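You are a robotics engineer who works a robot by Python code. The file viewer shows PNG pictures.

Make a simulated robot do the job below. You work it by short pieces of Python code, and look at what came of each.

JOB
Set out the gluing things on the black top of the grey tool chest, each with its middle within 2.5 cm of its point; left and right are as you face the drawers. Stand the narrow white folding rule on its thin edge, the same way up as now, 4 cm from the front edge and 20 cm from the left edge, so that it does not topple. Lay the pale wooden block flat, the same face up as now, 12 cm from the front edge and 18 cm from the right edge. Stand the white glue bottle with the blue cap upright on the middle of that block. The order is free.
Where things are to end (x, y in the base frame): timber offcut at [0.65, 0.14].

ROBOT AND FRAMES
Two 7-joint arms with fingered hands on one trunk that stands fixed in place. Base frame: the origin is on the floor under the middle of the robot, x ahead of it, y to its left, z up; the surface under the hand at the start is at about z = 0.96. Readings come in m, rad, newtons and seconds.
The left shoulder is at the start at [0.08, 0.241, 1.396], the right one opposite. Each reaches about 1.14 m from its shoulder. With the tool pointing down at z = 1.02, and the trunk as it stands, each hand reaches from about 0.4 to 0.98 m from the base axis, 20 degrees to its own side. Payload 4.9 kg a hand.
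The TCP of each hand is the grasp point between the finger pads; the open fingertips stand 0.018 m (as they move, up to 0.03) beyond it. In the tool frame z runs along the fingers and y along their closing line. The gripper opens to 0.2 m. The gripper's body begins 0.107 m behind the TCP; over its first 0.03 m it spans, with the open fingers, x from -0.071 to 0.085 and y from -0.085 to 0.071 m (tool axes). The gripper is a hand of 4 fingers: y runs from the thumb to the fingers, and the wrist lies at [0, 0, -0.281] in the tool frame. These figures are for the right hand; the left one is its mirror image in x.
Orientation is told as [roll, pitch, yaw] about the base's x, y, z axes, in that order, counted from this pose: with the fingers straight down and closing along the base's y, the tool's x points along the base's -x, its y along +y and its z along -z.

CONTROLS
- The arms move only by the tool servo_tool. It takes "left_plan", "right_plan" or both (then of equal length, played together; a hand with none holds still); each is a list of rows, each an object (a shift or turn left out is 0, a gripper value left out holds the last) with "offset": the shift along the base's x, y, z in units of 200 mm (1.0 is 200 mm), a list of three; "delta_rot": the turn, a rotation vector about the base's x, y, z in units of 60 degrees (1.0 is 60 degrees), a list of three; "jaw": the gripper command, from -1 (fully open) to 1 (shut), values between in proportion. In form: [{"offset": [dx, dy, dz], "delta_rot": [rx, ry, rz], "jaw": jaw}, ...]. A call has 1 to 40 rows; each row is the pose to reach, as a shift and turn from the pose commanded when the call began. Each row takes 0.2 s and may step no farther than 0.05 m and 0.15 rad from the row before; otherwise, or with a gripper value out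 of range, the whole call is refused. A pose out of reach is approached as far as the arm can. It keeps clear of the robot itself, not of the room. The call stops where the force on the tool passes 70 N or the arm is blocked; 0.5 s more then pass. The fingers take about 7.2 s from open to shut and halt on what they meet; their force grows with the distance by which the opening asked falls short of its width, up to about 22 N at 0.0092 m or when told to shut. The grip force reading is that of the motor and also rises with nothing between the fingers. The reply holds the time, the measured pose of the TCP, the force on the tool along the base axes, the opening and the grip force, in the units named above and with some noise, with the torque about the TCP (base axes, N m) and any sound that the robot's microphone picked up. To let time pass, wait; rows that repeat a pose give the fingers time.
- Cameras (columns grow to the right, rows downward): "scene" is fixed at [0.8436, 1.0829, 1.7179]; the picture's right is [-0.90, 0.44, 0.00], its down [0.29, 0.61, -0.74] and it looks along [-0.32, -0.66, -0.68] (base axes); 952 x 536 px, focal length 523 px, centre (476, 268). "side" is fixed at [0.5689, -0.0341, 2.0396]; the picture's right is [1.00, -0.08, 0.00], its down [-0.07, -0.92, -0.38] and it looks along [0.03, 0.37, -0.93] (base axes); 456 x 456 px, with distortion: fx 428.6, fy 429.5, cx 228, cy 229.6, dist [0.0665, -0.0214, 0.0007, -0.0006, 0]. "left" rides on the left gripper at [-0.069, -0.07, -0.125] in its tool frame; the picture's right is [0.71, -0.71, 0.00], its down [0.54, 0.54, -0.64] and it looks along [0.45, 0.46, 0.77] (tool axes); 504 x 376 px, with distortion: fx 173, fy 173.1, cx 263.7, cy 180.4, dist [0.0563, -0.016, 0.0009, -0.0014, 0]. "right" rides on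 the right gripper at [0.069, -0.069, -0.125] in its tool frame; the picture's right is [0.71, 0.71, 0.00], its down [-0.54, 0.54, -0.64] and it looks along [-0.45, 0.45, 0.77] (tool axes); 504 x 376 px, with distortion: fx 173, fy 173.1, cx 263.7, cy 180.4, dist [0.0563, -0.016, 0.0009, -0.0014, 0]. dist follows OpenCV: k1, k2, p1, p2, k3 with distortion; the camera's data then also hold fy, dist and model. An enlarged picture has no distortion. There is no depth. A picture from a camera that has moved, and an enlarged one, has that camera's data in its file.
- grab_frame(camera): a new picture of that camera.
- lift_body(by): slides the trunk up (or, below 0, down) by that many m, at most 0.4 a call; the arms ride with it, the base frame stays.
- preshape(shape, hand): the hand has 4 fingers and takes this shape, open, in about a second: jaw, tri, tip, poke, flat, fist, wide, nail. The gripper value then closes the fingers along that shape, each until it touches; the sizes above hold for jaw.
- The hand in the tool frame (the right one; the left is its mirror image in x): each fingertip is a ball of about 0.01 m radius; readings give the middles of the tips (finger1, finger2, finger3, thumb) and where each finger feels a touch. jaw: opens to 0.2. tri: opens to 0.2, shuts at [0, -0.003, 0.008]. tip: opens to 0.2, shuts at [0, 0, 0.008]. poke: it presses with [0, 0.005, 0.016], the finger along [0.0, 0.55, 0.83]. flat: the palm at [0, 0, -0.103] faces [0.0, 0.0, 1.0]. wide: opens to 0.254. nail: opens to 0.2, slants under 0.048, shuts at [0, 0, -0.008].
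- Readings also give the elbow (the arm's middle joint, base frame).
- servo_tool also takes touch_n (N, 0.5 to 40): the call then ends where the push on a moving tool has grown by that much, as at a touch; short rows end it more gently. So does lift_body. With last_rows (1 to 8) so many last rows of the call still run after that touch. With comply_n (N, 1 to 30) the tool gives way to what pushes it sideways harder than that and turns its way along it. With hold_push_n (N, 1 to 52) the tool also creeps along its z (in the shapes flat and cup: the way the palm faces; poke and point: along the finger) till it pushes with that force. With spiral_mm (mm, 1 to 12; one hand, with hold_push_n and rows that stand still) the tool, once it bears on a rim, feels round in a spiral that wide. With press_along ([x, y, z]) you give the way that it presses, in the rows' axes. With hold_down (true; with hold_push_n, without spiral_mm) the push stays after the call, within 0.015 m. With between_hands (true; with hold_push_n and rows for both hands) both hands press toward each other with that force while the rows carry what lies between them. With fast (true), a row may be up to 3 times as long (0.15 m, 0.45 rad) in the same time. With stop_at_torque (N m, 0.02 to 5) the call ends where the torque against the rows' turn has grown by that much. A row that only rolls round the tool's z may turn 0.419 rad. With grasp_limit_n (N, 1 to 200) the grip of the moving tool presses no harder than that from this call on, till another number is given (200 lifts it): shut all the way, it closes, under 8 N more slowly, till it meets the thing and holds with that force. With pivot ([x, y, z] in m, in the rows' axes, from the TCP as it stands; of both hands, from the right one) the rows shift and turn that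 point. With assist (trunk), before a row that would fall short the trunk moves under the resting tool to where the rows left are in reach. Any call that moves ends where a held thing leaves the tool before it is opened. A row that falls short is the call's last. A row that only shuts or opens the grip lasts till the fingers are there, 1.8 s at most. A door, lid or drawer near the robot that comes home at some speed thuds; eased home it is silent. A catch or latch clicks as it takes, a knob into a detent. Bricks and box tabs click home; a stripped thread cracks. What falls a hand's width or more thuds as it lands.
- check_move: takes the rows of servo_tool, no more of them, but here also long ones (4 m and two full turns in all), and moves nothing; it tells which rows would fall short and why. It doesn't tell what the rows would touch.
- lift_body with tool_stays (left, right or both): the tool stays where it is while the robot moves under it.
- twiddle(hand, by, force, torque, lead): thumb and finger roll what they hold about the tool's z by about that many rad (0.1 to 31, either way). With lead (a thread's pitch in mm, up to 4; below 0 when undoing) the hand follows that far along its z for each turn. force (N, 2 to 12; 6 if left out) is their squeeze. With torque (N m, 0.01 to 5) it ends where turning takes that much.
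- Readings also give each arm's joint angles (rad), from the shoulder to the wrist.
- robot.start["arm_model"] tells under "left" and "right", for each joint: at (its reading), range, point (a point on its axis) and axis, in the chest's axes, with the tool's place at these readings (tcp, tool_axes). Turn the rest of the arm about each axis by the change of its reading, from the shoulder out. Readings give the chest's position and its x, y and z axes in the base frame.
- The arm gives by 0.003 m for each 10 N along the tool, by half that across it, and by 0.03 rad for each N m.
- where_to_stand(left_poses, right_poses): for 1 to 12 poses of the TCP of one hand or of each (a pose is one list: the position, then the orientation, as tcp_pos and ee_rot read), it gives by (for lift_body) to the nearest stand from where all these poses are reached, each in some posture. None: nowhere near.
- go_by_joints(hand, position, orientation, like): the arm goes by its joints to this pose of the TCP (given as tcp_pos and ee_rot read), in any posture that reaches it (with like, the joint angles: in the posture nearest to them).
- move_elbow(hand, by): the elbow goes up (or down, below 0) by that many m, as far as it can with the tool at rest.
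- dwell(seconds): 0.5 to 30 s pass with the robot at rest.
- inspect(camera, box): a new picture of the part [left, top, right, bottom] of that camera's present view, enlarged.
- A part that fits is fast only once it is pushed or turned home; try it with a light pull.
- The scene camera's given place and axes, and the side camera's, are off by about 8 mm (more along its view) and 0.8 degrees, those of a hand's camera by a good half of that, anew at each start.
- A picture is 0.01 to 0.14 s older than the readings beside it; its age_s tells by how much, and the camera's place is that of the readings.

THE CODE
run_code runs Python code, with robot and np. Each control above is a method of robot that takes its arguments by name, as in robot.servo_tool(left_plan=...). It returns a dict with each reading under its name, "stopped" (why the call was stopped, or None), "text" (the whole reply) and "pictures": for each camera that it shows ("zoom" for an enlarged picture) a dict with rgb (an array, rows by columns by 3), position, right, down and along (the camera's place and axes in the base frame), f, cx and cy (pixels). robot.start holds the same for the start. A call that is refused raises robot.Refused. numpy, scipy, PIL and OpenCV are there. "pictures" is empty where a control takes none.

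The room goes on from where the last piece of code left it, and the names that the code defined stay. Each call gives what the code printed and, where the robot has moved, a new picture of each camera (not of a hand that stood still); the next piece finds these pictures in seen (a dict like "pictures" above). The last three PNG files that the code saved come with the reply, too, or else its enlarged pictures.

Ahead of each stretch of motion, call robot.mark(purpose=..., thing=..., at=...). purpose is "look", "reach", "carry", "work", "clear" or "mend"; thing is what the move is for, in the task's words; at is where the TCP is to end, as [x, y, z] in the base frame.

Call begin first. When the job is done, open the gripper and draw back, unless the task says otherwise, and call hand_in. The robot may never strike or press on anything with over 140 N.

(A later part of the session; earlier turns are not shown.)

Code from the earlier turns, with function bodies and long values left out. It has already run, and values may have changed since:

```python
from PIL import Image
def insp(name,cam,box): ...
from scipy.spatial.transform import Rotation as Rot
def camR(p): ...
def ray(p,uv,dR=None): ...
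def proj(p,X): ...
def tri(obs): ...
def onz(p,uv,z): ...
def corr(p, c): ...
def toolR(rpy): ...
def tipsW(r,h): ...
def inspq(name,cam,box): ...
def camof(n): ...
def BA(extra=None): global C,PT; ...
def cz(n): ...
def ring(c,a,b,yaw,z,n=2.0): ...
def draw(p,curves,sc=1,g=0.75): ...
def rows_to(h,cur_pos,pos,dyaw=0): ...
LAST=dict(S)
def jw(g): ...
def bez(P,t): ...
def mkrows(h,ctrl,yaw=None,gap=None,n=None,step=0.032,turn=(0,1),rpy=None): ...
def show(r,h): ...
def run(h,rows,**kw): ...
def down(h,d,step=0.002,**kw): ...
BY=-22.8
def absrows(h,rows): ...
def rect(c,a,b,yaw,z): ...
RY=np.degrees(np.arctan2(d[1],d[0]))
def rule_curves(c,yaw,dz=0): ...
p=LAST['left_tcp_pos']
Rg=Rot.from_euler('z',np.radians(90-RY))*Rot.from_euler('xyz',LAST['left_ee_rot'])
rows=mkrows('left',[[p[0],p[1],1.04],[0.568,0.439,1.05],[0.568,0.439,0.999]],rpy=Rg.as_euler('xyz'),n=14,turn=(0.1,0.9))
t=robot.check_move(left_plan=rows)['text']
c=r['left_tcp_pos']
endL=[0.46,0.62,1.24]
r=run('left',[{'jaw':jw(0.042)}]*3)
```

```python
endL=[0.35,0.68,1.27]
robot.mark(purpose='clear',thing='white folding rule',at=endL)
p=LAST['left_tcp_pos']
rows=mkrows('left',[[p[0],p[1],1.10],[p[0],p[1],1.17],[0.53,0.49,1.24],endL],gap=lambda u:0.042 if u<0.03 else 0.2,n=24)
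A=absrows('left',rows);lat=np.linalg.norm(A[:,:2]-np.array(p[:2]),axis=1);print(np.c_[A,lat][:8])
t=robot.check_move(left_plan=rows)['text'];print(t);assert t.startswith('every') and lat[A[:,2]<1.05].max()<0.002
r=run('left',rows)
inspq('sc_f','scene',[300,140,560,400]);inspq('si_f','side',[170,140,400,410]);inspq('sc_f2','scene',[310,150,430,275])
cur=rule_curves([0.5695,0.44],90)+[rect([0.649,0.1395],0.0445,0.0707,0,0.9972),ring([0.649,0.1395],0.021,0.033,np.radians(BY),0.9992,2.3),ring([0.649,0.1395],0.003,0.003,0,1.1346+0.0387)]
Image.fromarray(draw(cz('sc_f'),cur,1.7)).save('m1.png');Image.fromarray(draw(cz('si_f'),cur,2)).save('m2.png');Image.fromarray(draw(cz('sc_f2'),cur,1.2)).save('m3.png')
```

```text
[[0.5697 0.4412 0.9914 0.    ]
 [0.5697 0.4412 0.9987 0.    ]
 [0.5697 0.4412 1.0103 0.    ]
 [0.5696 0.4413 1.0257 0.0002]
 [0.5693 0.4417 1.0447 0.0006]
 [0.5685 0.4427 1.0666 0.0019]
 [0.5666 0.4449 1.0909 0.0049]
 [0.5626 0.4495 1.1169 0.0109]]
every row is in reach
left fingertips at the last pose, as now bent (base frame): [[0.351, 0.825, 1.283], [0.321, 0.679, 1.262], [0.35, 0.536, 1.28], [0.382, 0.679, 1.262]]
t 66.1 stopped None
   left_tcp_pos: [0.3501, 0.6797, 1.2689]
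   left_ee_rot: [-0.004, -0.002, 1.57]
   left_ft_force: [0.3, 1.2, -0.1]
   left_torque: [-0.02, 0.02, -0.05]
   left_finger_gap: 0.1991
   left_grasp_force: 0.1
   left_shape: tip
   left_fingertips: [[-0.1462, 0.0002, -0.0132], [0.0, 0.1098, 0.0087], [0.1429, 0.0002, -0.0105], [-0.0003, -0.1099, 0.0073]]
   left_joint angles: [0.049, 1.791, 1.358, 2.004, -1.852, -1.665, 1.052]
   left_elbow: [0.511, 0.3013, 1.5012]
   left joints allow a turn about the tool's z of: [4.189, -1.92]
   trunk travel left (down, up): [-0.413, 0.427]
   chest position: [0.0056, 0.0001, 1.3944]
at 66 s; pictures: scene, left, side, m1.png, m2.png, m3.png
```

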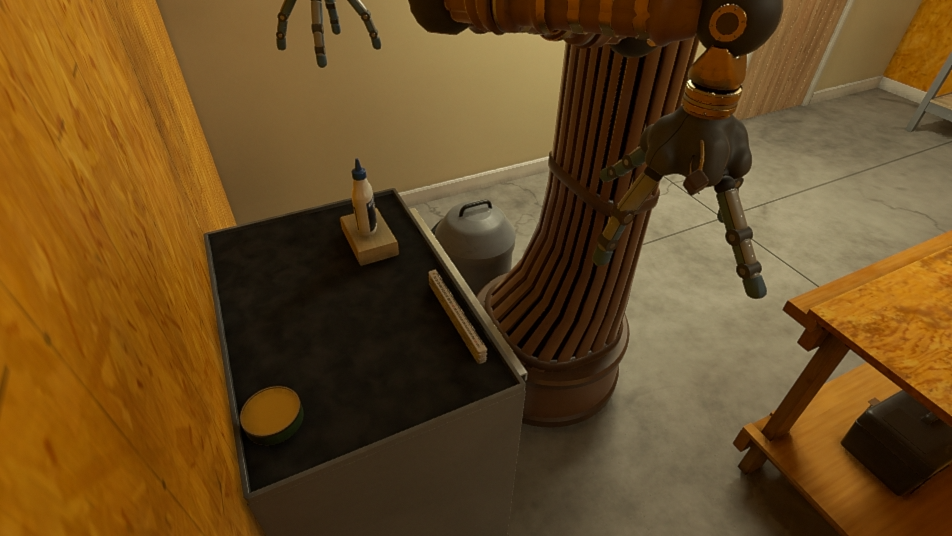

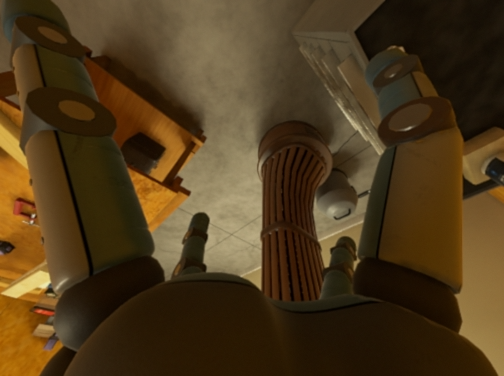

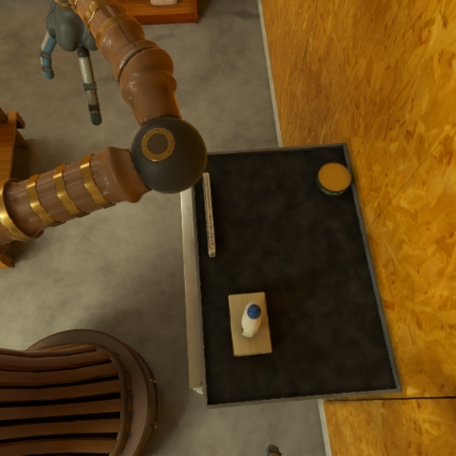

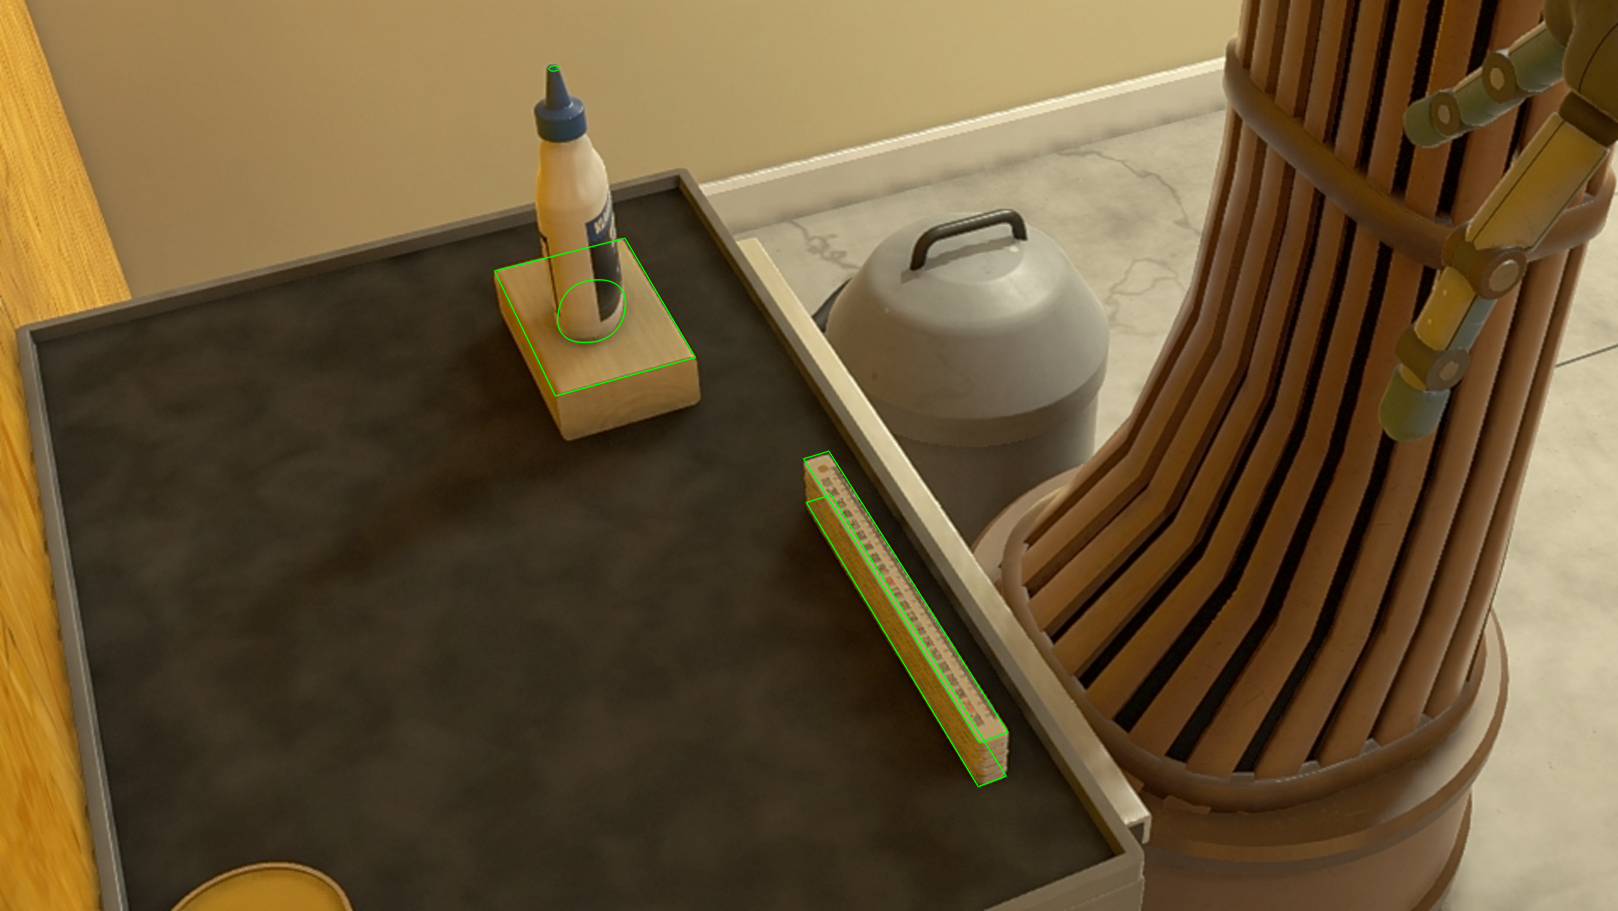

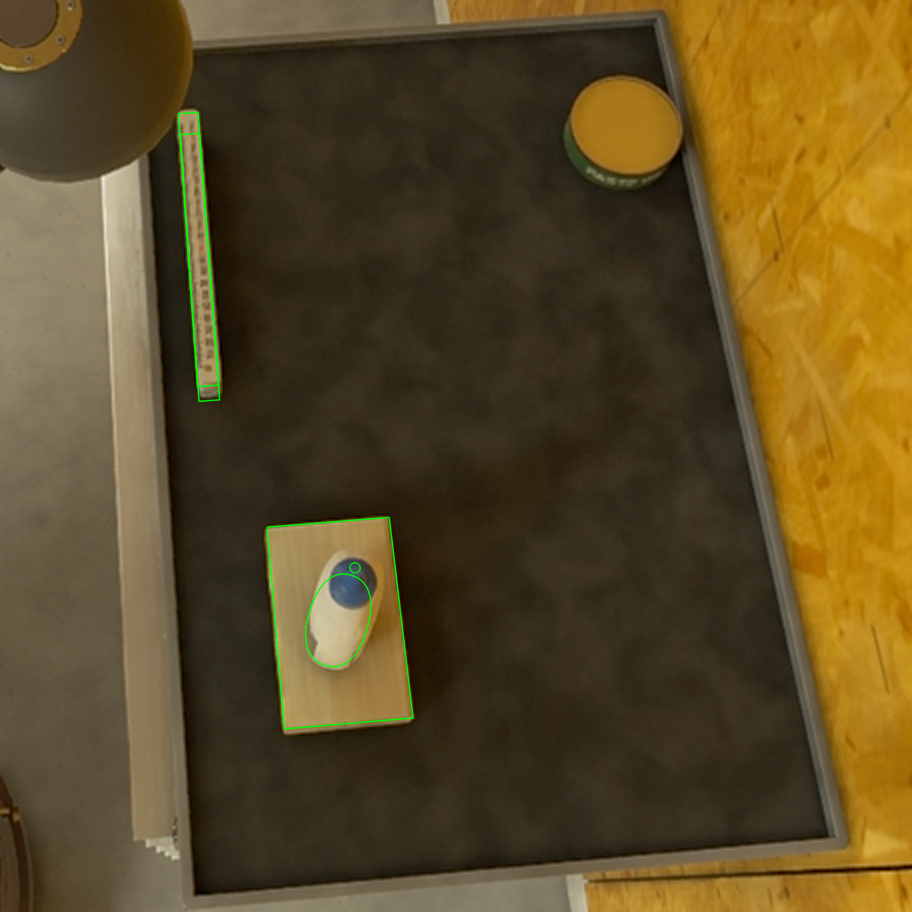

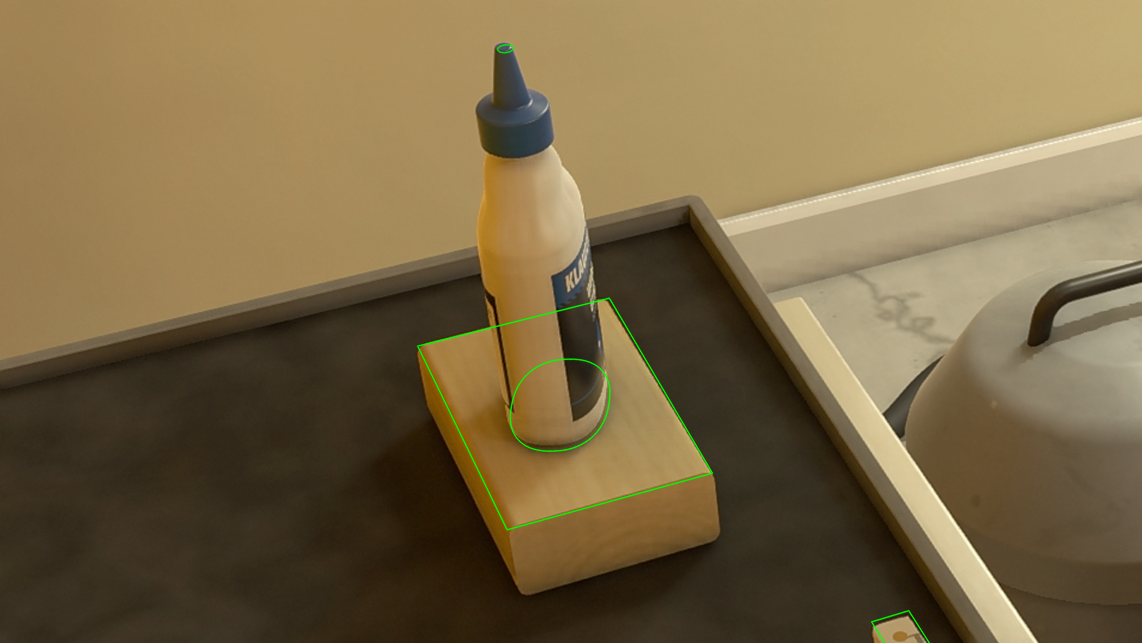

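Request:
hand_in()

```text
Handed in.
```

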